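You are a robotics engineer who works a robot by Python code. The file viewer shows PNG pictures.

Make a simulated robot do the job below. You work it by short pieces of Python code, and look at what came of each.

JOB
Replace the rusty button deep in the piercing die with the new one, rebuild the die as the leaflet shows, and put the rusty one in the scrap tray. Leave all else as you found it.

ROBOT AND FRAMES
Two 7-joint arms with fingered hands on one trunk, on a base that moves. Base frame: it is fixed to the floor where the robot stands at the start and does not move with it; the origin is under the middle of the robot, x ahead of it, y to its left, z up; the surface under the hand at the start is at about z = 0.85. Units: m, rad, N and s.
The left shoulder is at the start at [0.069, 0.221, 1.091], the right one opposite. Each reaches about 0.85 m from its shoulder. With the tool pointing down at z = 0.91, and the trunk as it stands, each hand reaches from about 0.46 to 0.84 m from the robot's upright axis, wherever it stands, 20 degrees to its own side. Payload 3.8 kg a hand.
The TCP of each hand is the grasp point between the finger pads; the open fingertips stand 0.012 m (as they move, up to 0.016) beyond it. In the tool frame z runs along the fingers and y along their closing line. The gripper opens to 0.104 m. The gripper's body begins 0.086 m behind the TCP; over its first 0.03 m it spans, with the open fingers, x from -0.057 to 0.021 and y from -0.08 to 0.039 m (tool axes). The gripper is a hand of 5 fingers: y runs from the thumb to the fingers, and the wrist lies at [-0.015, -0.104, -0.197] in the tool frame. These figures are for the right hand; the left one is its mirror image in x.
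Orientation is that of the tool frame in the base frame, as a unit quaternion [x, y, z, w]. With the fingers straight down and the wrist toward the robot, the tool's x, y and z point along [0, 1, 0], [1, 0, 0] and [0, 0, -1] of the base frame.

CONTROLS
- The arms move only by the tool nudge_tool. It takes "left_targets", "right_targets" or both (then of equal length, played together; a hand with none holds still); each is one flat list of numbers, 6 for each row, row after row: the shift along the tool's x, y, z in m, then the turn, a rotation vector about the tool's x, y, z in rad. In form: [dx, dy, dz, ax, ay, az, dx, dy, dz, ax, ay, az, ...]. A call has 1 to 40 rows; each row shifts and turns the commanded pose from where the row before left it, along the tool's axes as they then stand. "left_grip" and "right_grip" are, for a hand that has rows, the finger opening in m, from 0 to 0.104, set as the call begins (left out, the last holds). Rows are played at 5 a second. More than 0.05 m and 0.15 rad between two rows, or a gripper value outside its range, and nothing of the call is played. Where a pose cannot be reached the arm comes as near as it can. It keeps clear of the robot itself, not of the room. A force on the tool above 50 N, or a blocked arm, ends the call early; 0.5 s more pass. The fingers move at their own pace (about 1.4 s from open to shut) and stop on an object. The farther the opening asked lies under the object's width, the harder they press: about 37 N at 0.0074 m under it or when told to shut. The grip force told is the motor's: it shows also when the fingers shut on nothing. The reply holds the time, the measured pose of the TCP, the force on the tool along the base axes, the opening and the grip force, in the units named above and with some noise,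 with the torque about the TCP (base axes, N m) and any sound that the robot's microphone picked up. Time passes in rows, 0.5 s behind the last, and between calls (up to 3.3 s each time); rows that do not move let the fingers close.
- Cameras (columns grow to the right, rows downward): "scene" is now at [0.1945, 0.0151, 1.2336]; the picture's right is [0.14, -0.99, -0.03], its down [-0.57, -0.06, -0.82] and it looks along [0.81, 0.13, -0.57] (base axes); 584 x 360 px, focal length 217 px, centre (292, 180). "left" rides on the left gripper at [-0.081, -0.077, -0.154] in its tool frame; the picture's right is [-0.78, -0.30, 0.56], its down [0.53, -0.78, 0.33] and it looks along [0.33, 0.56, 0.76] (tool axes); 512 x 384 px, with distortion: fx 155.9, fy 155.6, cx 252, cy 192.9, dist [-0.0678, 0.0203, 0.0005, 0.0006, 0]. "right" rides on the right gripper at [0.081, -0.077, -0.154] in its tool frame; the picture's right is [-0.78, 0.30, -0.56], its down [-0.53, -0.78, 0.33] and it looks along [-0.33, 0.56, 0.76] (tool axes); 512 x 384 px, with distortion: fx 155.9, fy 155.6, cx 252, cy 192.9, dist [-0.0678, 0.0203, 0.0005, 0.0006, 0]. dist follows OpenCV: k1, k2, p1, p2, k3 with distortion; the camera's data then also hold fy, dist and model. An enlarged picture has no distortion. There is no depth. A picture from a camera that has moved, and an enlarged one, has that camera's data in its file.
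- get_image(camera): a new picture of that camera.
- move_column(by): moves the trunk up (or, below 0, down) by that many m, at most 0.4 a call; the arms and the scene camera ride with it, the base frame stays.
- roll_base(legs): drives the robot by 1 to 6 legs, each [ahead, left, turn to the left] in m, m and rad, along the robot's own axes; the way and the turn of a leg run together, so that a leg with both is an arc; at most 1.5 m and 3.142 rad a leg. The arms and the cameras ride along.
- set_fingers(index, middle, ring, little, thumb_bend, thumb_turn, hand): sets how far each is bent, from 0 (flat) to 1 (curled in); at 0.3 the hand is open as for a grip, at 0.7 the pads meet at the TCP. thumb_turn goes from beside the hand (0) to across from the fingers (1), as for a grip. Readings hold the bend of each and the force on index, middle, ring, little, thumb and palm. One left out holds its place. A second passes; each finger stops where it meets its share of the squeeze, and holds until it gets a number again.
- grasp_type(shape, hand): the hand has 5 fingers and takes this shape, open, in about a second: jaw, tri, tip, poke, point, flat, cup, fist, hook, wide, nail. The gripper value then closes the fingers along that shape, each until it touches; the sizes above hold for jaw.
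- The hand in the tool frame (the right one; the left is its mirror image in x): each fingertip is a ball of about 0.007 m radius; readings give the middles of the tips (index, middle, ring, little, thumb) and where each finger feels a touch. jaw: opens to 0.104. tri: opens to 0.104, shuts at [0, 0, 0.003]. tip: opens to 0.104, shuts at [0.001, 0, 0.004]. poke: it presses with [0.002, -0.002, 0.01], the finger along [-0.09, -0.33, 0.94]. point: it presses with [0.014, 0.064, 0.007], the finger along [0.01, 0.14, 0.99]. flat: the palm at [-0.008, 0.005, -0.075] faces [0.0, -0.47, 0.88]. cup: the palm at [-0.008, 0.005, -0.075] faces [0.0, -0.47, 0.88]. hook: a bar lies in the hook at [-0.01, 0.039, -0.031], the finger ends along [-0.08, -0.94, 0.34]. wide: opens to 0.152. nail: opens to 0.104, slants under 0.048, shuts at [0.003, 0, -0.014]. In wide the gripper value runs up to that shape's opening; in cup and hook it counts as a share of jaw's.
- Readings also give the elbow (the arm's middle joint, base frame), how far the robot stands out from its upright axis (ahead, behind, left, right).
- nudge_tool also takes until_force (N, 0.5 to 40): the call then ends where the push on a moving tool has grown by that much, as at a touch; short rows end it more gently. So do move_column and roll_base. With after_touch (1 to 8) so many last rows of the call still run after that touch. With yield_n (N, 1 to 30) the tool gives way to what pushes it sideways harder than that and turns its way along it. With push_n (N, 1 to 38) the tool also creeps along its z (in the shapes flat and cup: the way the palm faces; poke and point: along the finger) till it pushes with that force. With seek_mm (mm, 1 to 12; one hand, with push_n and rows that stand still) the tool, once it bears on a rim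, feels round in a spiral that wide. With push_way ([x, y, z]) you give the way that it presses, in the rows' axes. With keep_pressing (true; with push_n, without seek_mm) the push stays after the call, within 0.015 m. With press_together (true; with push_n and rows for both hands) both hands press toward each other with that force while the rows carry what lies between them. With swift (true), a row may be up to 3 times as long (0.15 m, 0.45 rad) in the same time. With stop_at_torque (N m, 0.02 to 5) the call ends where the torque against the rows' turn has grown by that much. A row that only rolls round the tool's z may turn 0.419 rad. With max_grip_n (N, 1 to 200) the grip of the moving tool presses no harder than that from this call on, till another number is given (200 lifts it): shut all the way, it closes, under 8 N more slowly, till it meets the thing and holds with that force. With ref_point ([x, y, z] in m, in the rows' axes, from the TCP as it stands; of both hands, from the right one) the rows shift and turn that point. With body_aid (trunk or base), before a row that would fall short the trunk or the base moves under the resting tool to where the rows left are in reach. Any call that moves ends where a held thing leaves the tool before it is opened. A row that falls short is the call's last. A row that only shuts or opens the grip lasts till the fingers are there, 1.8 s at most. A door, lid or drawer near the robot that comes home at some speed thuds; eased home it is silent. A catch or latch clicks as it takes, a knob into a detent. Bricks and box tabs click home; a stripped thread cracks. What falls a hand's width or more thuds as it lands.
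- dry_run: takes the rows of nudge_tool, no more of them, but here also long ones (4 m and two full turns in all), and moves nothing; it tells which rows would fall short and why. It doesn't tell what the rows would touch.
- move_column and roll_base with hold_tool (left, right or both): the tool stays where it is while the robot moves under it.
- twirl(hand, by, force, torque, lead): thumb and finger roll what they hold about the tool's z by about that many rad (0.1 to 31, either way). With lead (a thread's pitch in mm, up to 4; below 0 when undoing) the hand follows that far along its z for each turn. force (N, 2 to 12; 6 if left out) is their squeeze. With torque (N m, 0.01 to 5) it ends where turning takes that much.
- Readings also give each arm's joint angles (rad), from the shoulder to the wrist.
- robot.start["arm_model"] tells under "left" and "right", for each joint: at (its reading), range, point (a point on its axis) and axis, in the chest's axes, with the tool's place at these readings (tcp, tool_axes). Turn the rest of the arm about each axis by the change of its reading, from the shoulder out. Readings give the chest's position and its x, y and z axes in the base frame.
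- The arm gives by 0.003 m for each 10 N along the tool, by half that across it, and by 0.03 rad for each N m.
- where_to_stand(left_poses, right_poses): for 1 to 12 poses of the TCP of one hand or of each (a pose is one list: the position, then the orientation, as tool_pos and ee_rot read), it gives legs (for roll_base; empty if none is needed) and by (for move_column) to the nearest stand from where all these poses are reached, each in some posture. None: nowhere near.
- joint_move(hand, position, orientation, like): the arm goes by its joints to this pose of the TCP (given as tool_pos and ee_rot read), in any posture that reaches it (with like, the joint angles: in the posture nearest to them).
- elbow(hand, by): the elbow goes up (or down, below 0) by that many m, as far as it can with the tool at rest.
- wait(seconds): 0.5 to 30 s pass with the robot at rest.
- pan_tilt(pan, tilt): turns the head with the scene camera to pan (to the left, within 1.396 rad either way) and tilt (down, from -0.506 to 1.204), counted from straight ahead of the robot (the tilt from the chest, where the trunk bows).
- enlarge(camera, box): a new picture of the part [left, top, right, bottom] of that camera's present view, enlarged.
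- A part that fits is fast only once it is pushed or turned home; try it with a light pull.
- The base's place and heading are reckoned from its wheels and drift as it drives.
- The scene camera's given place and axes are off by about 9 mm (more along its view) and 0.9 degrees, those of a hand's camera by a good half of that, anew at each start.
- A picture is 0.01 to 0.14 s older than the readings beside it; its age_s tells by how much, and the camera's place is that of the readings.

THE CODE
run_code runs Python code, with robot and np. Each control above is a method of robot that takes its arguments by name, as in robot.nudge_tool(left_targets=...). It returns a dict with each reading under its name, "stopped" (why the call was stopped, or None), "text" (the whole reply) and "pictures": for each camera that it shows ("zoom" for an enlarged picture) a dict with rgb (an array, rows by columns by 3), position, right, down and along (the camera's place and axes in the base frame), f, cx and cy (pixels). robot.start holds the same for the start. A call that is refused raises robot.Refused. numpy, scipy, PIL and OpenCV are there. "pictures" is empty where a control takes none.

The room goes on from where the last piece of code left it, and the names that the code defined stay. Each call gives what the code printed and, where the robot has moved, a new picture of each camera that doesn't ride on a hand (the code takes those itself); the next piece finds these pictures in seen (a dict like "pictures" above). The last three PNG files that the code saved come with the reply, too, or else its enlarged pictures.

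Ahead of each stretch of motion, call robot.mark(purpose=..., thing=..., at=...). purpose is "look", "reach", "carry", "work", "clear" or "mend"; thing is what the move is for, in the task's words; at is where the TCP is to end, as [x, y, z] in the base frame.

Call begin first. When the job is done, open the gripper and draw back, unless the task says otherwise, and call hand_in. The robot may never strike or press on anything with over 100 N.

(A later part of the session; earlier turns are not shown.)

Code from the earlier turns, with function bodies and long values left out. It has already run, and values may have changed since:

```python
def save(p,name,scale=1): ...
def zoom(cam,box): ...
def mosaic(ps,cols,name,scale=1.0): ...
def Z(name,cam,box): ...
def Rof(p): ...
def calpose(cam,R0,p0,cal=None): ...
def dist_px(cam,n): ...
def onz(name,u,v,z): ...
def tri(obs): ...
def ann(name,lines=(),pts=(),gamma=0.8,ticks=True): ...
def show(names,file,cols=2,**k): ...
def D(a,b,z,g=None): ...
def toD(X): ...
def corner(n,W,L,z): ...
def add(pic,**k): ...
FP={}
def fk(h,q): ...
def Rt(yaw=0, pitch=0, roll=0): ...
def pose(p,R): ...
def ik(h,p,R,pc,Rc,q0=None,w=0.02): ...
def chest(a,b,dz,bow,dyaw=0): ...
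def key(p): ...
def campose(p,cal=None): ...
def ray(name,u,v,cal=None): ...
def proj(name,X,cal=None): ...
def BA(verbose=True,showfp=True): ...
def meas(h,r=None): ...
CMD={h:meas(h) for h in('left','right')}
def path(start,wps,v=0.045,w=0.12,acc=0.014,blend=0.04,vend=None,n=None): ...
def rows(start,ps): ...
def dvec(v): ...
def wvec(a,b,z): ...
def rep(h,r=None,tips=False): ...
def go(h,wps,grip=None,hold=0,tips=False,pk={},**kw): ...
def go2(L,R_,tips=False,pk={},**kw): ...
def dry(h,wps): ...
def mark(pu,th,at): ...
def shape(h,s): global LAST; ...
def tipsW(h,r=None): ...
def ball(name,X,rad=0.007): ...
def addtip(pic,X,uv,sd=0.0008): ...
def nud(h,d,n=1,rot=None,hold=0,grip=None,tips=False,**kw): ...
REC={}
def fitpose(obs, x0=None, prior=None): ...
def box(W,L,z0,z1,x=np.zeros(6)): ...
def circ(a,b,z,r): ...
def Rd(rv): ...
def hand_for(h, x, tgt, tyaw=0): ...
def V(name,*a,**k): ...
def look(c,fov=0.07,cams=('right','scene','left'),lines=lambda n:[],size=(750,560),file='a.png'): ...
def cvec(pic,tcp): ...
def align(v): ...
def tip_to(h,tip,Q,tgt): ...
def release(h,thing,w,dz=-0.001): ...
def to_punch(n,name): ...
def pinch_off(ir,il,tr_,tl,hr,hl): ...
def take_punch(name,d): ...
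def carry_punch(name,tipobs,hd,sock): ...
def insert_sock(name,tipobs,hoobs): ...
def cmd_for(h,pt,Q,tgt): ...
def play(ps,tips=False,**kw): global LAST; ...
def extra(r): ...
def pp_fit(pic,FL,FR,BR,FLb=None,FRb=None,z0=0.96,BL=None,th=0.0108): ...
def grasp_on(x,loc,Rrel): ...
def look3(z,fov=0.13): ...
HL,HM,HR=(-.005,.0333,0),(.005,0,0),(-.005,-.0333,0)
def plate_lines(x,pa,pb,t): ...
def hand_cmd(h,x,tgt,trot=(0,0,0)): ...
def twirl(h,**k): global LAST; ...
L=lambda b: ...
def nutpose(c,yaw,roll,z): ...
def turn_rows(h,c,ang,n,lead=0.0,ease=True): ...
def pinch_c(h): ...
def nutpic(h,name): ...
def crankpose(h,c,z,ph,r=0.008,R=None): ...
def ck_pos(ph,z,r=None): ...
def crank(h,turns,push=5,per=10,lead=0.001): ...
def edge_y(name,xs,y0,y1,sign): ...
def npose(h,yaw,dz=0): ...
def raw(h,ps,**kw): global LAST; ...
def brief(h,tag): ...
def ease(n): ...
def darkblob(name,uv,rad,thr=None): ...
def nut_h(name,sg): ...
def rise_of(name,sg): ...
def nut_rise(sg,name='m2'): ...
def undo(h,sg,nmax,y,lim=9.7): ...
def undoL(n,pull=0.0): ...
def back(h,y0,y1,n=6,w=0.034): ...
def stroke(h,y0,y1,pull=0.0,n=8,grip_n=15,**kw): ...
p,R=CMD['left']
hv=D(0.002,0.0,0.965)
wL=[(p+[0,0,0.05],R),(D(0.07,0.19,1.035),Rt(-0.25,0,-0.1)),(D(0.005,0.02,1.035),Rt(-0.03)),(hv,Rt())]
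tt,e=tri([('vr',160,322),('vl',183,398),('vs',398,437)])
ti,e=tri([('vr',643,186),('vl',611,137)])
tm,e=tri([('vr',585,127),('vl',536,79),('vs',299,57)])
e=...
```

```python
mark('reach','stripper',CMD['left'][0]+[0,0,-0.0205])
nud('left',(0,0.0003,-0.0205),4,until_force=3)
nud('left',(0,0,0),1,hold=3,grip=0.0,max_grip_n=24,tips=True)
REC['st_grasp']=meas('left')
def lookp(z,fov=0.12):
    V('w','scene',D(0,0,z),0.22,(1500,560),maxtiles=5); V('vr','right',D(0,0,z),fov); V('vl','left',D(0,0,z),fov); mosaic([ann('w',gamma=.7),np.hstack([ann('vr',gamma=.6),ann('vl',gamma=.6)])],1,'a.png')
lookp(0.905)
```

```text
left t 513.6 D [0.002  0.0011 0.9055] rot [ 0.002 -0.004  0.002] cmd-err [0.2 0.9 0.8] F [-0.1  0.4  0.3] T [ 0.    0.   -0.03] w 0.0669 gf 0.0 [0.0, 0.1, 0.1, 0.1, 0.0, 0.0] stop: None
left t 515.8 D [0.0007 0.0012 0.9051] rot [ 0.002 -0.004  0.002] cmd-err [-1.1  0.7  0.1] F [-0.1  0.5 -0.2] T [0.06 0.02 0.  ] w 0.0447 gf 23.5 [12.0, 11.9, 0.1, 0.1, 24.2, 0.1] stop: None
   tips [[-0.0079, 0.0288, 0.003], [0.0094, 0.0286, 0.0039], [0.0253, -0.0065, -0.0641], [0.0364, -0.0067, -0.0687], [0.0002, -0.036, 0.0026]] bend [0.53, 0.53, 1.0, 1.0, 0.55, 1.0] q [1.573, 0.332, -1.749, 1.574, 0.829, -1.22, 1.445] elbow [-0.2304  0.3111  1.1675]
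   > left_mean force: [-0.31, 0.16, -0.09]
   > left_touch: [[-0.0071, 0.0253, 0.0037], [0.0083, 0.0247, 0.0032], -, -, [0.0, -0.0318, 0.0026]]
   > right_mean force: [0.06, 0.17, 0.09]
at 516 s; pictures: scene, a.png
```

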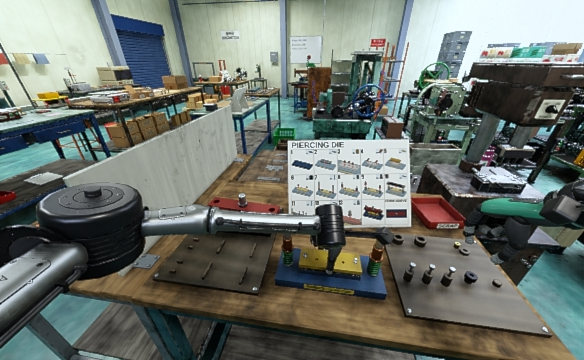

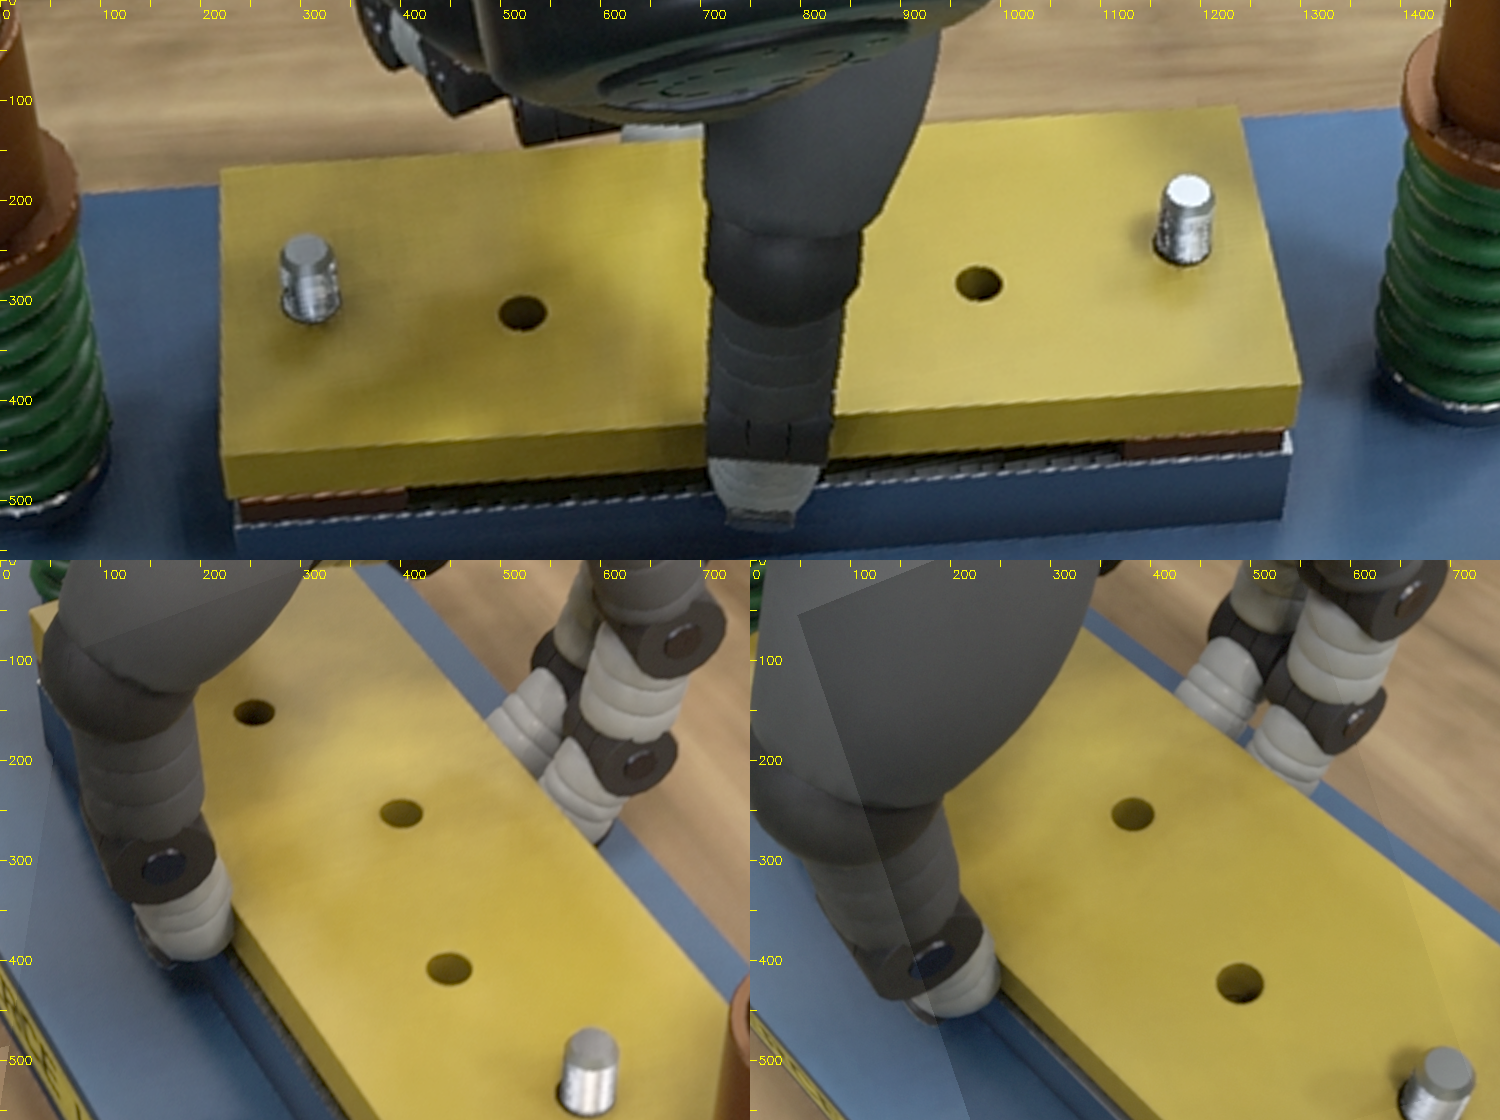

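```python
p,R=CMD['left']; mark('carry','stripper up off the studs',p+[0,0,0.032])
go('left',[(p+[0,0,0.034],R)],pk=dict(v=0.005,acc=0.002,vend=0.005),until_force=10.5,tips=True)
lookp(meas('left')[0][2]-0.01,0.14)
```

```text
left t 518.1 D [0.003  0.0012 0.9393] rot [ 0.001  0.004 -0.001] cmd-err [1.5 0.4 0.3] F [ 0.1  0.3 -6.8] T [ 0.01  0.01 -0.03] w 0.0442 gf 24.1 [11.9, 11.6, 0.1, 0.0, 23.5, 0.1] stop: None
   tips [[-0.0079, 0.0288, 0.003], [0.0094, 0.0286, 0.0039], [0.0248, -0.0048, -0.0651], [0.0371, -0.0058, -0.0703], [0.0002, -0.036, 0.0026]] bend [0.53, 0.53, 1.0, 1.0, 0.55, 1.0] q [1.613, 0.344, -1.698, 1.593, 0.887, -1.269, 1.4] elbow [-0.2312  0.3139  1.1849]
   > left_touch: [[-0.0076, 0.0258, 0.0041], [0.0097, 0.0248, 0.0041], -, -, [0.0001, -0.0302, 0.0025]]
at 518 s; pictures: scene, a.png
```

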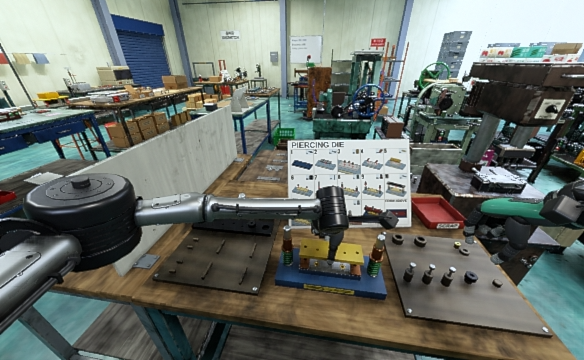

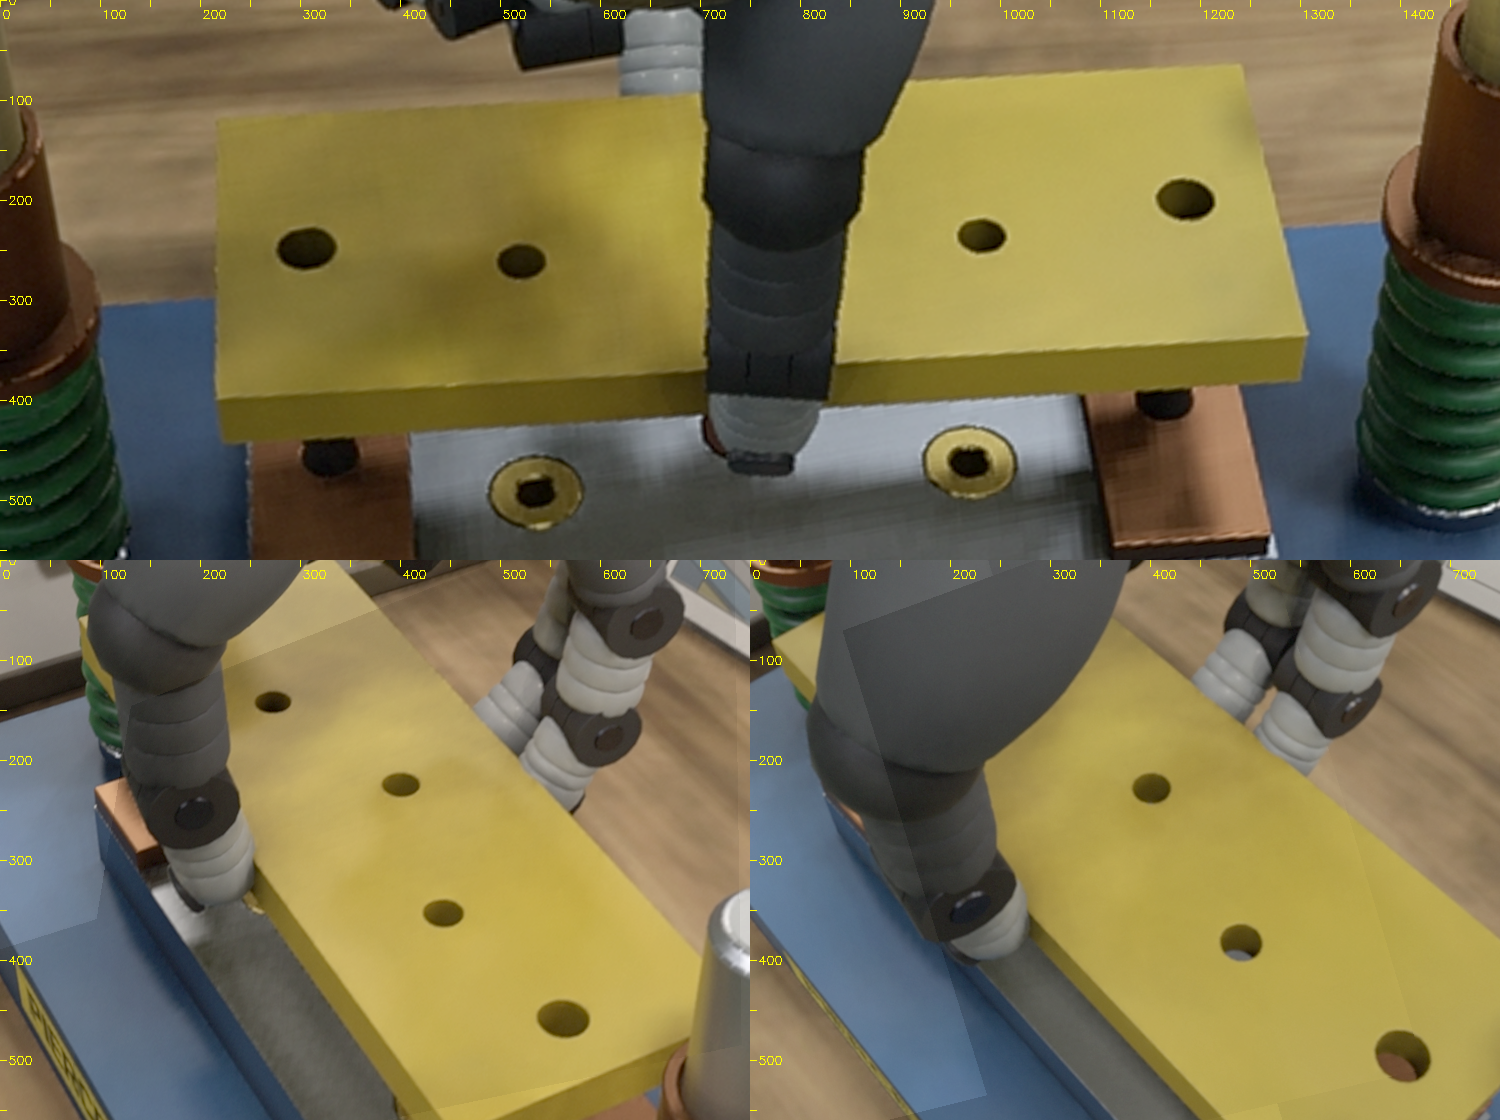

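```python
sa,sb=0.0277,0.0768; SL=(0,0.064,0); SR=(0,-0.064,0)
x=fitpose([('w',(sa,sb,0),218,121),('w',(-sa,sb,0),216,400),('w',(-sa,-sb,0),1308,332),('w',(sa,-sb,0),1241,65),('w',HL,521,261),('w',HR,981,236),('w',SL,306,248),('w',SR,1186,199),
 ('vr',HL,273,141),('vr',HM,401,224),('vr',HR,443,353),('vr',SR,563,459),('vl',HM,401,228),('vl',HR,491,382),('vl',SR,652,496)],[0,0,0.94,0,0,0])
REC['st_hold']=(meas('left'),x)
pT,RT=hand_cmd('left',x,(0.034,0.271,0.880+0.016))
p,R=CMD['left']
wps=[(np.r_[p[:2],1.045],R),(np.r_[(pT+wvec(-0.005,-0.015,0))[:2],1.045],RT),(pT+[0,0,0.04],RT),(pT,RT)]
ps=path(CMD['left'],wps,v=0.035,acc=0.007,vend=0.006,blend=0.05)
print([tuple(toD(q[0]).round(3)[1:].tolist()) for q in ps]); dry('left',wps)
```

```text
pose [ 0.0006  0.0001  0.9405  0.0065  0.003  -0.004 ] res [-0.9 -0.5 -1.  -2.3 -0.1  0.3 -0.  -1.3 -0.2  1.   0.9 -0.8 -0.4  1.4  0.6 -0.4  0.6  1.2  0.9  0.8  1.2 -0.   1.7 -0.2 -2.6 -0.1 -2.5  1.1 -0.   1.3]
[(0.001, 0.946), (0.001, 0.959), (0.001, 0.979), (0.001, 1.005), (0.015, 1.034), (0.045, 1.045), (0.078, 1.045), (0.111, 1.045), (0.143, 1.045), (0.176, 1.045), (0.209, 1.045), (0.24, 1.037), (0.26, 1.011), (0.266, 0.979), (0.269, 0.951), (0.271, 0.928), (0.272, 0.911), (0.272, 0.9), (0.272, 0.895)]
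every row is in reach
left fingertips at the last pose, as now bent (base frame): [[0.827, 0.333, 0.889], [0.832, 0.35, 0.889], [0.804, 0.375, 0.958], [0.807, 0.387, 0.963], [0.767, 0.36, 0.89]]
at 518 s; pictures: scene
```

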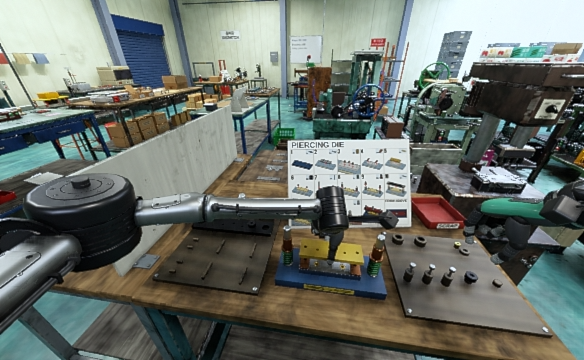

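```python
mark('carry','stripper to its rest',pT+[0,0,-0.014])
play({'left':ps})
nud('left',(0,0,-0.02),5,until_force=5,tips=True)
REC['st_place']=meas('left')
V('w','scene',D(0.035,0.271,0.88),0.26,(1400,700),maxtiles=5); V('vl','left',D(0.04,0.271,0.88),0.16); V('vs','scene',D(0,0,0.89),0.2,maxtiles=4)
mosaic([ann('w'),np.hstack([ann('vs',gamma=.6),ann('vl',gamma=.6)])],1,'a.png')
```

```text
left t 522.3 D [0.0345 0.2705 0.8915] rot [-0.008 -0.001  0.009] cmd-err [-0.3 -1.2 -3. ] F [-1.3  0.4 -7. ] T [-0.02 -0.05 -0.02] w 0.0432 gf 24.1 [11.7, 12.0, 0.0, 0.0, 23.8, 0.0] stop: None
   > left_touch: [[-0.0085, 0.0242, 0.0039], [0.0085, 0.0243, 0.0049], -, -, [0.0001, -0.0311, 0.0033]]
left t 524.0 D [0.0362 0.2713 0.882 ] rot [-0.007  0.     0.009] cmd-err [ 1.3 -0.5  7.5] F [ 1.1 -0.5 -5. ] T [-0.03  0.01  0.02] w 0.0432 gf 23.9 [12.0, 12.2, 0.0, 0.0, 24.0, 0.0] stop: stopped in row 5 (left hand): the force on the tool changed by as much as was asked; the commanded pose now lies on the row's line, as far along as the tool got
   tips [[-0.0079, 0.0288, 0.003], [0.0083, 0.0288, 0.0042], [0.0248, -0.0048, -0.0651], [0.0371, -0.0058, -0.0703], [0.0, -0.0357, 0.0027]] bend [0.53, 0.53, 1.0, 1.0, 0.55, 1.0] q [1.491, 0.974, -1.703, 1.653, 0.916, -0.86, 0.972] elbow [-0.3307  0.4699  1.1668]
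   > left_touch: [[-0.0083, 0.0247, 0.0043], [0.0083, 0.0251, 0.0035], -, -, [0.0002, -0.0302, 0.0024]]
at 524 s; pictures: scene, a.png
```

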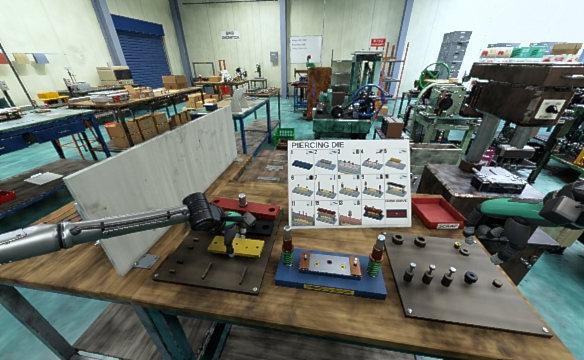

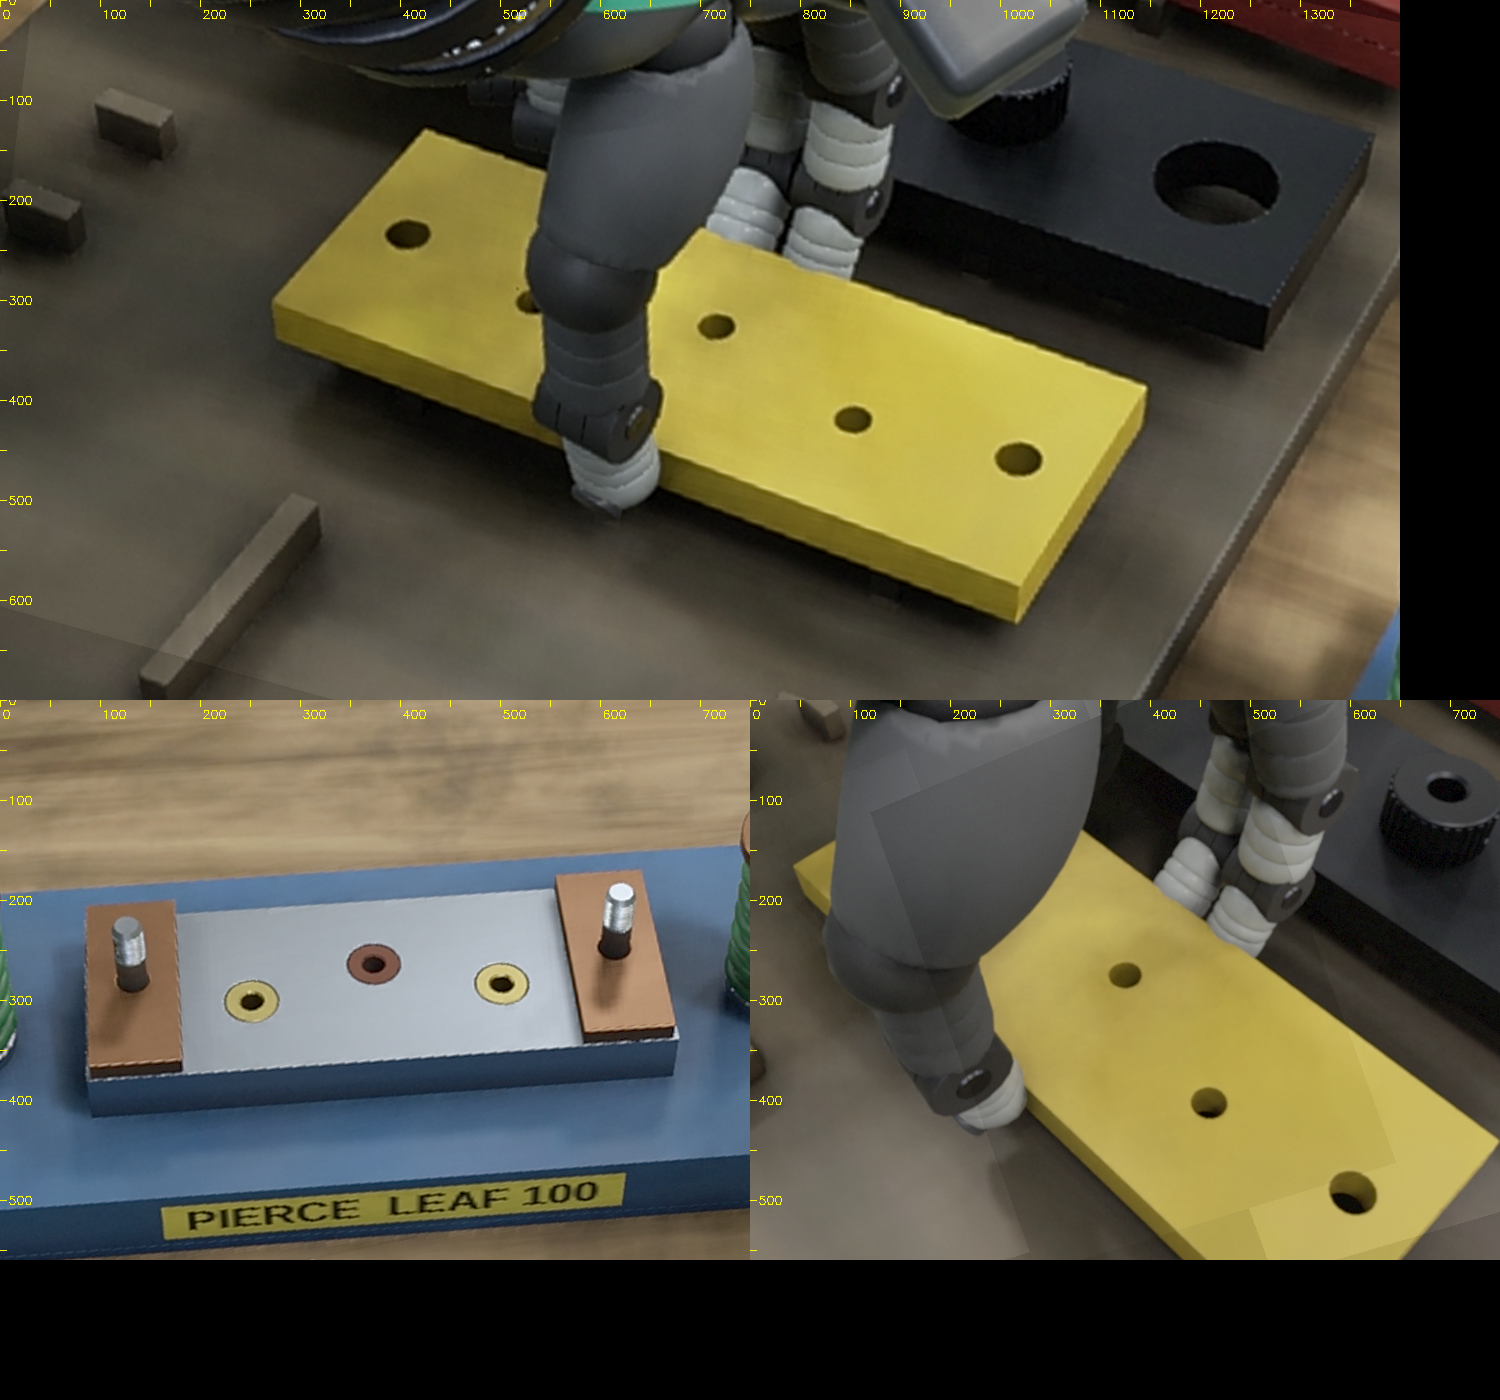

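```python
release('left','stripper',0.067,dz=-0.0015)
V('w','scene',D(0,0,0.893),0.19,(1500,620),maxtiles=5); V('vr','right',D(0,-0.04,0.893),0.12,maxtiles=4); V('vl','left',D(0.0,0.04,0.893),0.12,maxtiles=4)
mosaic([ann('w',gamma=.7),np.hstack([ann('vr',gamma=.7),ann('vl',gamma=.7)])],1,'a.png')
V('q1','scene',D(0.035,0.271,0.88),0.26,(1000,560),maxtiles=4); V('q2','scene',D(0,0.41,0.87),0.2,(500,560),maxtiles=4); show(['q1','q2'],'b.png',2,gamma=.6) if False else mosaic([np.hstack([ann('q1',gamma=.6),ann('q2',gamma=.6)])],1,'b.png')
```

```text
left t 524.8 D [0.0344 0.271  0.879 ] rot [-0.008 -0.001  0.009] cmd-err [-1.8 -0.3 -1.5] F [ 0.4  0.  -0.4] T [-0.02  0.   -0.01] w 0.0562 gf 0.1 [0.0, 0.8, 0.0, 0.0, 0.0, 0.0] stop: None
   > left_touch: [-, [0.0078, 0.0539, -0.0035], -, -, -]
at 525 s; pictures: scene, a.png, b.png
```

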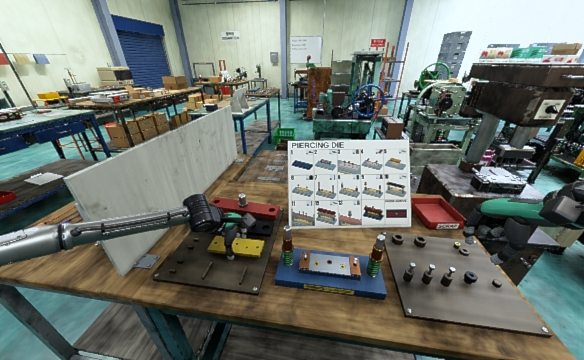

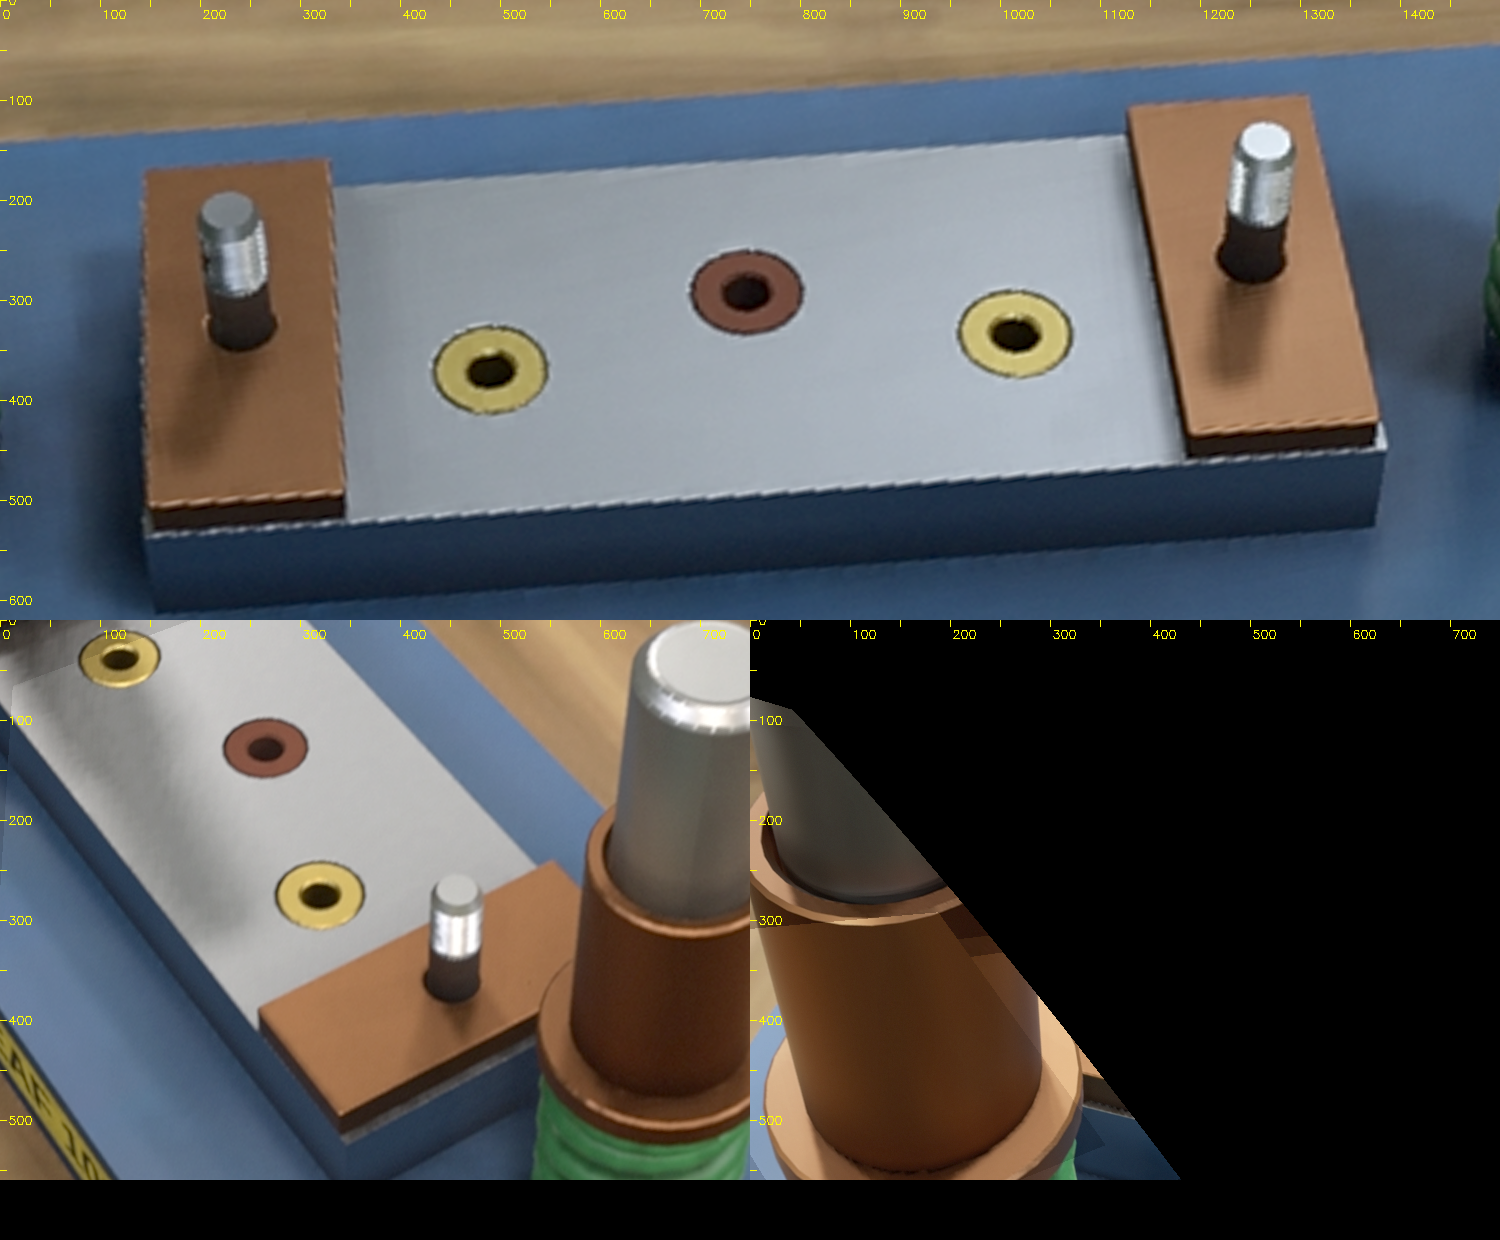

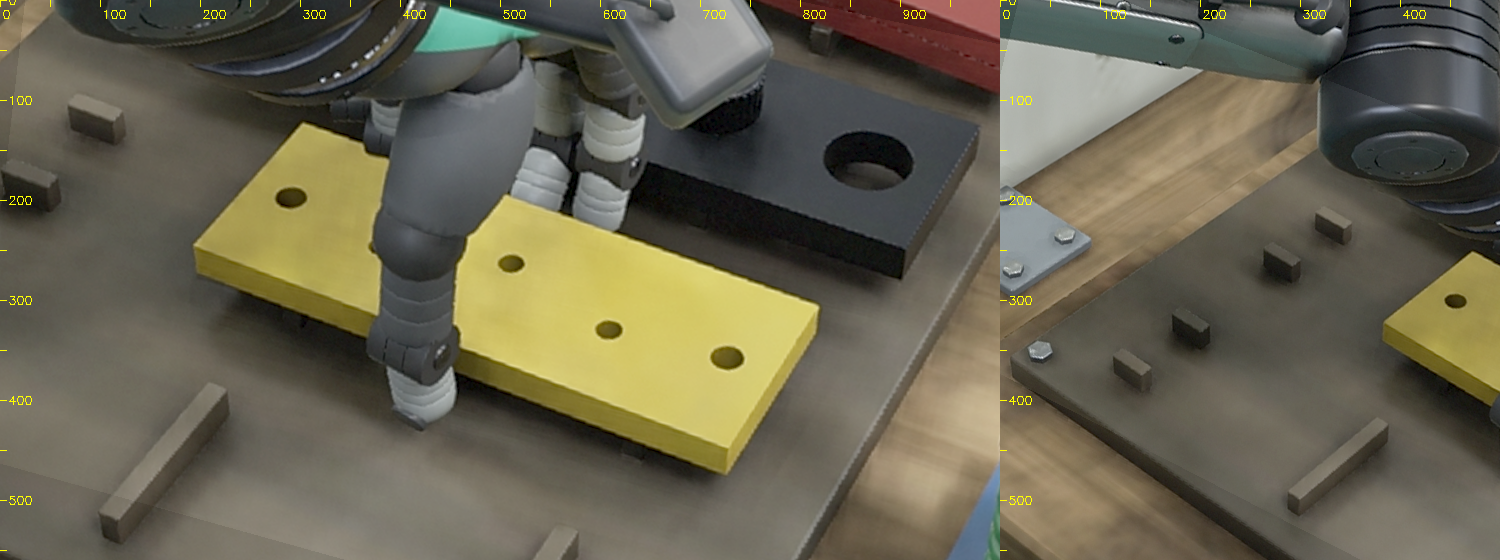

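```python
for n,pts in dict(spL=[(146,170),(330,158),(344,493),(149,505)],spR=[(1128,106),(1308,95),(1379,418),(1188,431)]).items(): print(n,[toD(onz('w',u,v,0.8965))[:2].round(4).tolist() for u,v in pts])
print('dp',[toD(onz('w',u,v,0.8905))[:2].round(4).tolist() for u,v in [(145,535),(1386,447),(490,369),(747,292),(1015,334),(433,369),(549,369),(336,187)]])
print('tri btn',toD(tri([('w',747,292),('vr',265,128)])[0]),toD(tri([('w',1015,334),('vr',320,275)])[0]),'sp corner',toD(tri([('w',1379,418),('vr',341,493)])[0]),toD(tri([('w',1188,431),('vr',260,391)])[0]))
print('rests',[toD(onz('q2',u,v,0.872))[:2].round(4).tolist() for u,v in [(333,217),(282,253),(191,318),(132,360)]])
print('stripper',[toD(onz('q1',u,v,0.882))[:2].round(4).tolist() for u,v in [(291,197),(727,357),(511,263)]], toD(tri([('q1',511,263),('vl',0,0)])[0]) if False else '')
V('q3','scene',D(0.06,-0.38,0.875),0.25,(1400,700),maxtiles=4); show(['q3'],'a.png',1,gamma=.7)
```

```text
spL [[0.0279, 0.0757], [0.0278, 0.052], [-0.028, 0.0522], [-0.0278, 0.0758]]
spR [[0.0277, -0.052], [0.0276, -0.0758], [-0.0277, -0.0754], [-0.0276, -0.0516]]
dp [[-0.0276, 0.0769], [-0.0275, -0.0769], [-0.0047, 0.0333], [0.0053, -0.0001], [-0.0049, -0.0333], [-0.004, 0.0405], [-0.0054, 0.0259], [0.0282, 0.0516]]
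tri btn [ 0.0038 -0.      0.8919] [-0.006  -0.0332  0.8916] sp corner [-0.0287 -0.0751  0.8976] [-0.0282 -0.0517  0.8967]
rests [[0.0506, 0.41], [0.0193, 0.4102], [-0.0336, 0.4101], [-0.0657, 0.4102]]
stripper [[0.0351, 0.3345], [0.0354, 0.2065], [0.0402, 0.2705]]
at 525 s; pictures: a.png
```

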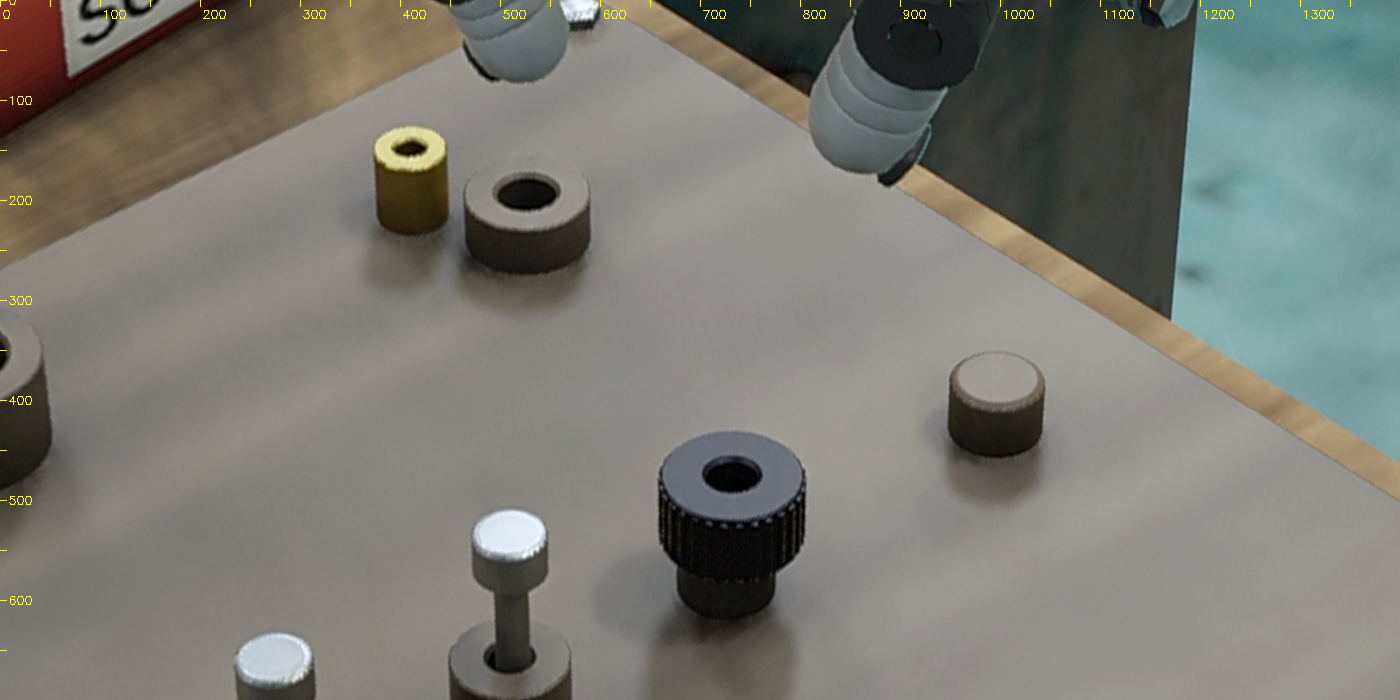

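```python
REC['st_rest']=np.array([0.0353,0.2705,0.882,0,0,0.0])
CMD['left']=meas('left'); p,R=CMD['left']; hv=D(0.0005,-0.0635,0.913)
wL=[(p+wvec(-0.001,0,0.06),R),(D(0.02,0.21,1.04),Rt(-0.1)),(D(0.0,0.0,1.04),Rt(-0.1)),(D(0.0005,-0.058,0.975),Rt()),(hv,Rt())]
dry('left',wL+[(hv+[0,0,-0.016],Rt())])
mark('reach','right spacer',hv+[0,0,-0.016])
go('left',wL,grip=0.067,pk=dict(v=0.04,acc=0.01,vend=0.007),tips=True)
look(D(0,-0.064,0.902),0.11)
```

```text
every row is in reach
left fingertips at the last pose, as now bent (base frame): [[0.703, 0.02, 0.893], [0.705, 0.038, 0.893], [0.669, 0.067, 0.959], [0.673, 0.078, 0.964], [0.627, 0.054, 0.894]]
left t 529.0 D [-0.     -0.0662  0.9136] rot [ 0.001  0.002 -0.006] cmd-err [-0.5 -2.7  0.6] F [ 0.5  0.1 -0.4] T [-0.   -0.02  0.  ] w 0.0669 gf 0.0 [0.0, 0.0, 0.0, 0.1, 0.0, 0.1] stop: None
   tips [[-0.0088, 0.0401, 0.0035], [0.0095, 0.0411, 0.0046], [0.0253, -0.0067, -0.0541], [0.0357, -0.0086, -0.0628], [0.0002, -0.0422, 0.0031]] bend [0.44, 0.44, 0.95, 0.96, 0.44, 0.99] q [1.559, 0.129, -1.717, 1.403, 0.85, -1.258, 1.442] elbow [-0.2227  0.2521  1.1663]
at 529 s; pictures: scene, a.png
```

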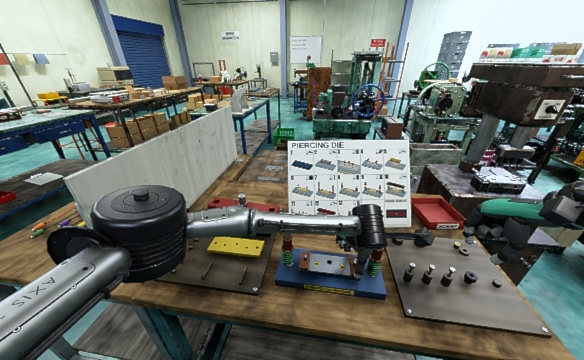

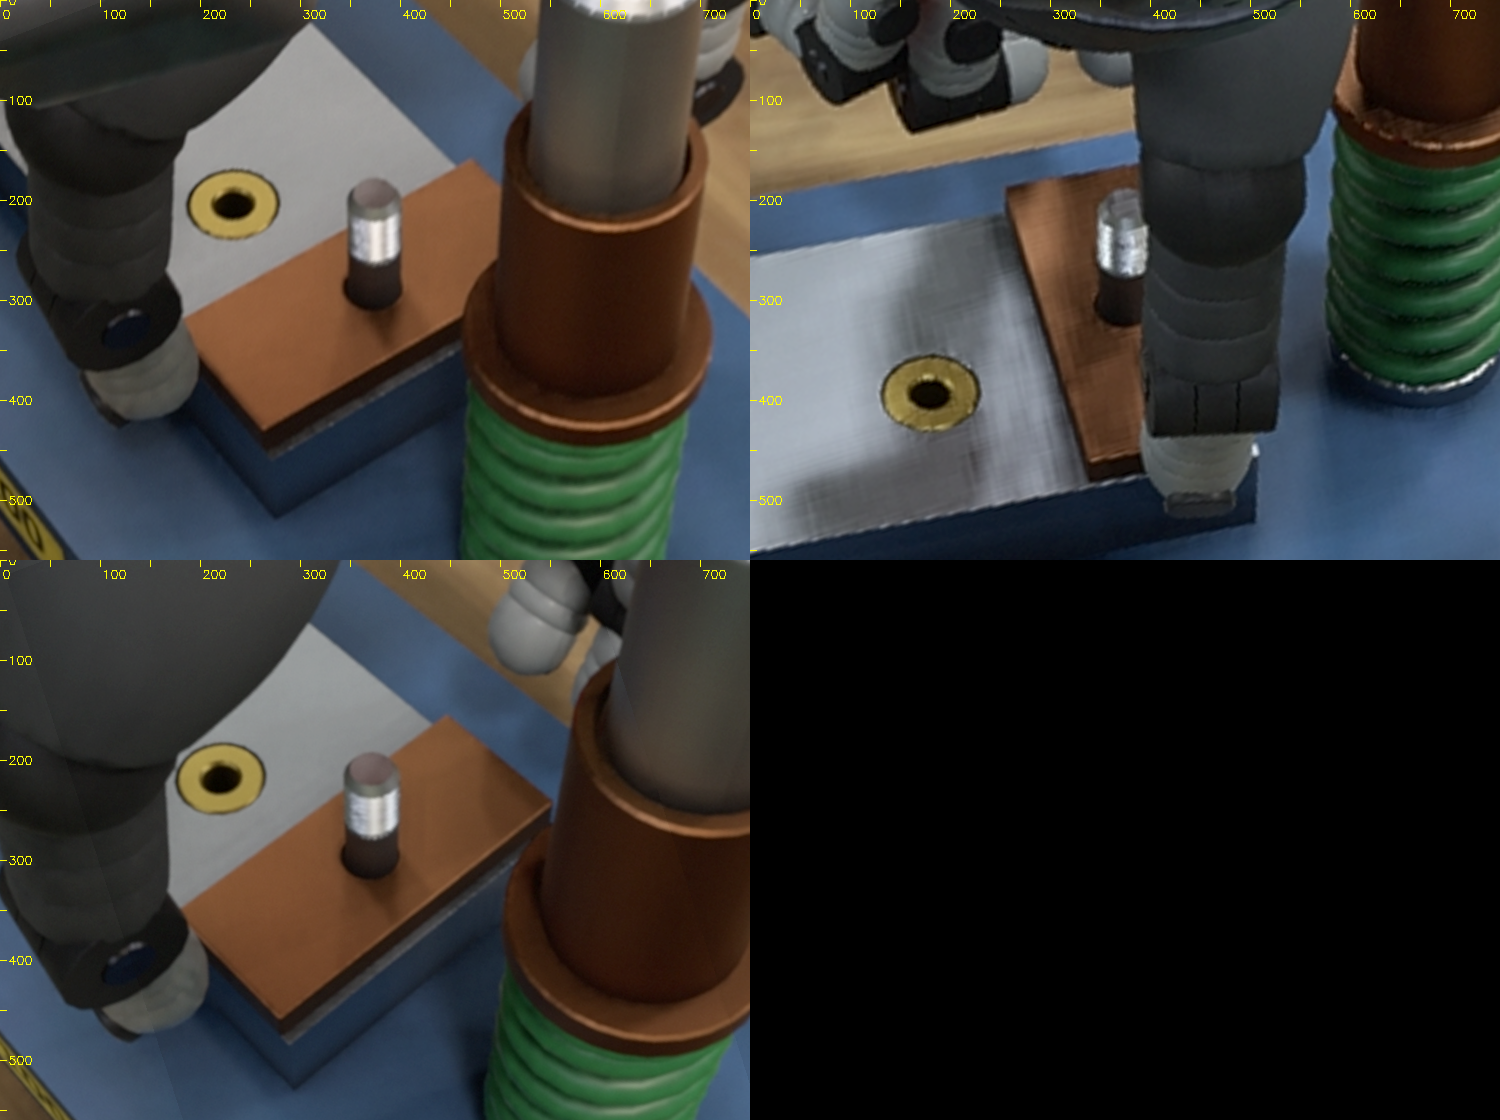

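```python
tt,e=tri([('vr',147,372),('vl',158,425),('vs',448,458)]); print('thumb',toD(tt),e)
tm,e=tri([('vl',533,72),('vs',368,48)]); print('middle',toD(tm),e)
for n,o in dict(cornerNR=[('vr',264,429),('vl',282,460)],cornerFL=[('vr',472,159),('vl',448,154),('vs',256,185)],stud=[('vr',374,194),('vl',371,207),('vs',372,203)],btn=[('vr',233,204),('vl',220,218),('vs',180,393)]).items(): X,e=tri(o); print(n,toD(X),e)
```

```text
thumb [-0.0395 -0.0642  0.9083] [0.0014 0.0006 0.0009]
middle [ 0.0243 -0.0681  0.9286] [0.0024 0.0024]
cornerNR [-0.0301 -0.079   0.906 ] [0.0003 0.0003]
cornerFL [ 0.027  -0.0519  0.8987] [0.001  0.0003 0.0007]
stud [-0.     -0.0633  0.9193] [0.0008 0.0003 0.0005]
btn [-0.0052 -0.0329  0.8921] [0.0011 0.0003 0.0007]
at 529 s; pictures: none, as the robot has not moved
```

```python
mark('reach','right spacer',CMD['left'][0]+[0,0,-0.014])
nud('left',(0,0.0015,-0.0138),3,rot=(0,0.015,0.004),until_force=3)
nud('left',(0,0,0),1,hold=3,grip=0.0,max_grip_n=9,tips=True)
REC['spR_grasp']=meas('left')
look(D(0,-0.064,0.897),0.10)
```

```text
left t 530.0 D [ 0.0002 -0.0631  0.8991] rot [-0.     0.01  -0.007] cmd-err [-0.1 -0.1 -0.3] F [-0.4 -1.6  0.4] T [-0.    0.01  0.02] w 0.0669 gf 0.1 [0.0, 0.1, 0.0, 0.1, 0.0, 0.0] stop: None
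left t 531.9 D [ 0.0004 -0.0628  0.8992] rot [-0.002  0.011 -0.007] cmd-err [ 0.1  0.2 -0.1] F [-0.4  0.3 -0.9] T [-0.01 -0.03  0.02] w 0.0498 gf 9.3 [4.6, 4.1, 0.0, 0.1, 9.0, 0.0] stop: None
   tips [[-0.0094, 0.0313, 0.0045], [0.0097, 0.0312, 0.0039], [0.0251, -0.0069, -0.0635], [0.036, -0.0066, -0.0677], [0.0006, -0.0343, 0.0024]] bend [0.52, 0.51, 1.0, 1.0, 0.51, 1.0] q [1.548, 0.126, -1.742, 1.386, 0.853, -1.23, 1.449] elbow [-0.2264  0.2524  1.1677]
   > left_mean force: [-0.29, 0.13, 0.2]
   > left_touch: [[-0.0094, 0.0258, 0.0034], [0.0089, 0.0254, 0.004], -, -, [-0.0004, -0.0304, 0.0029]]
   > right_mean force: [-0.12, -0.05, 0.08]
at 532 s; pictures: scene, a.png
```

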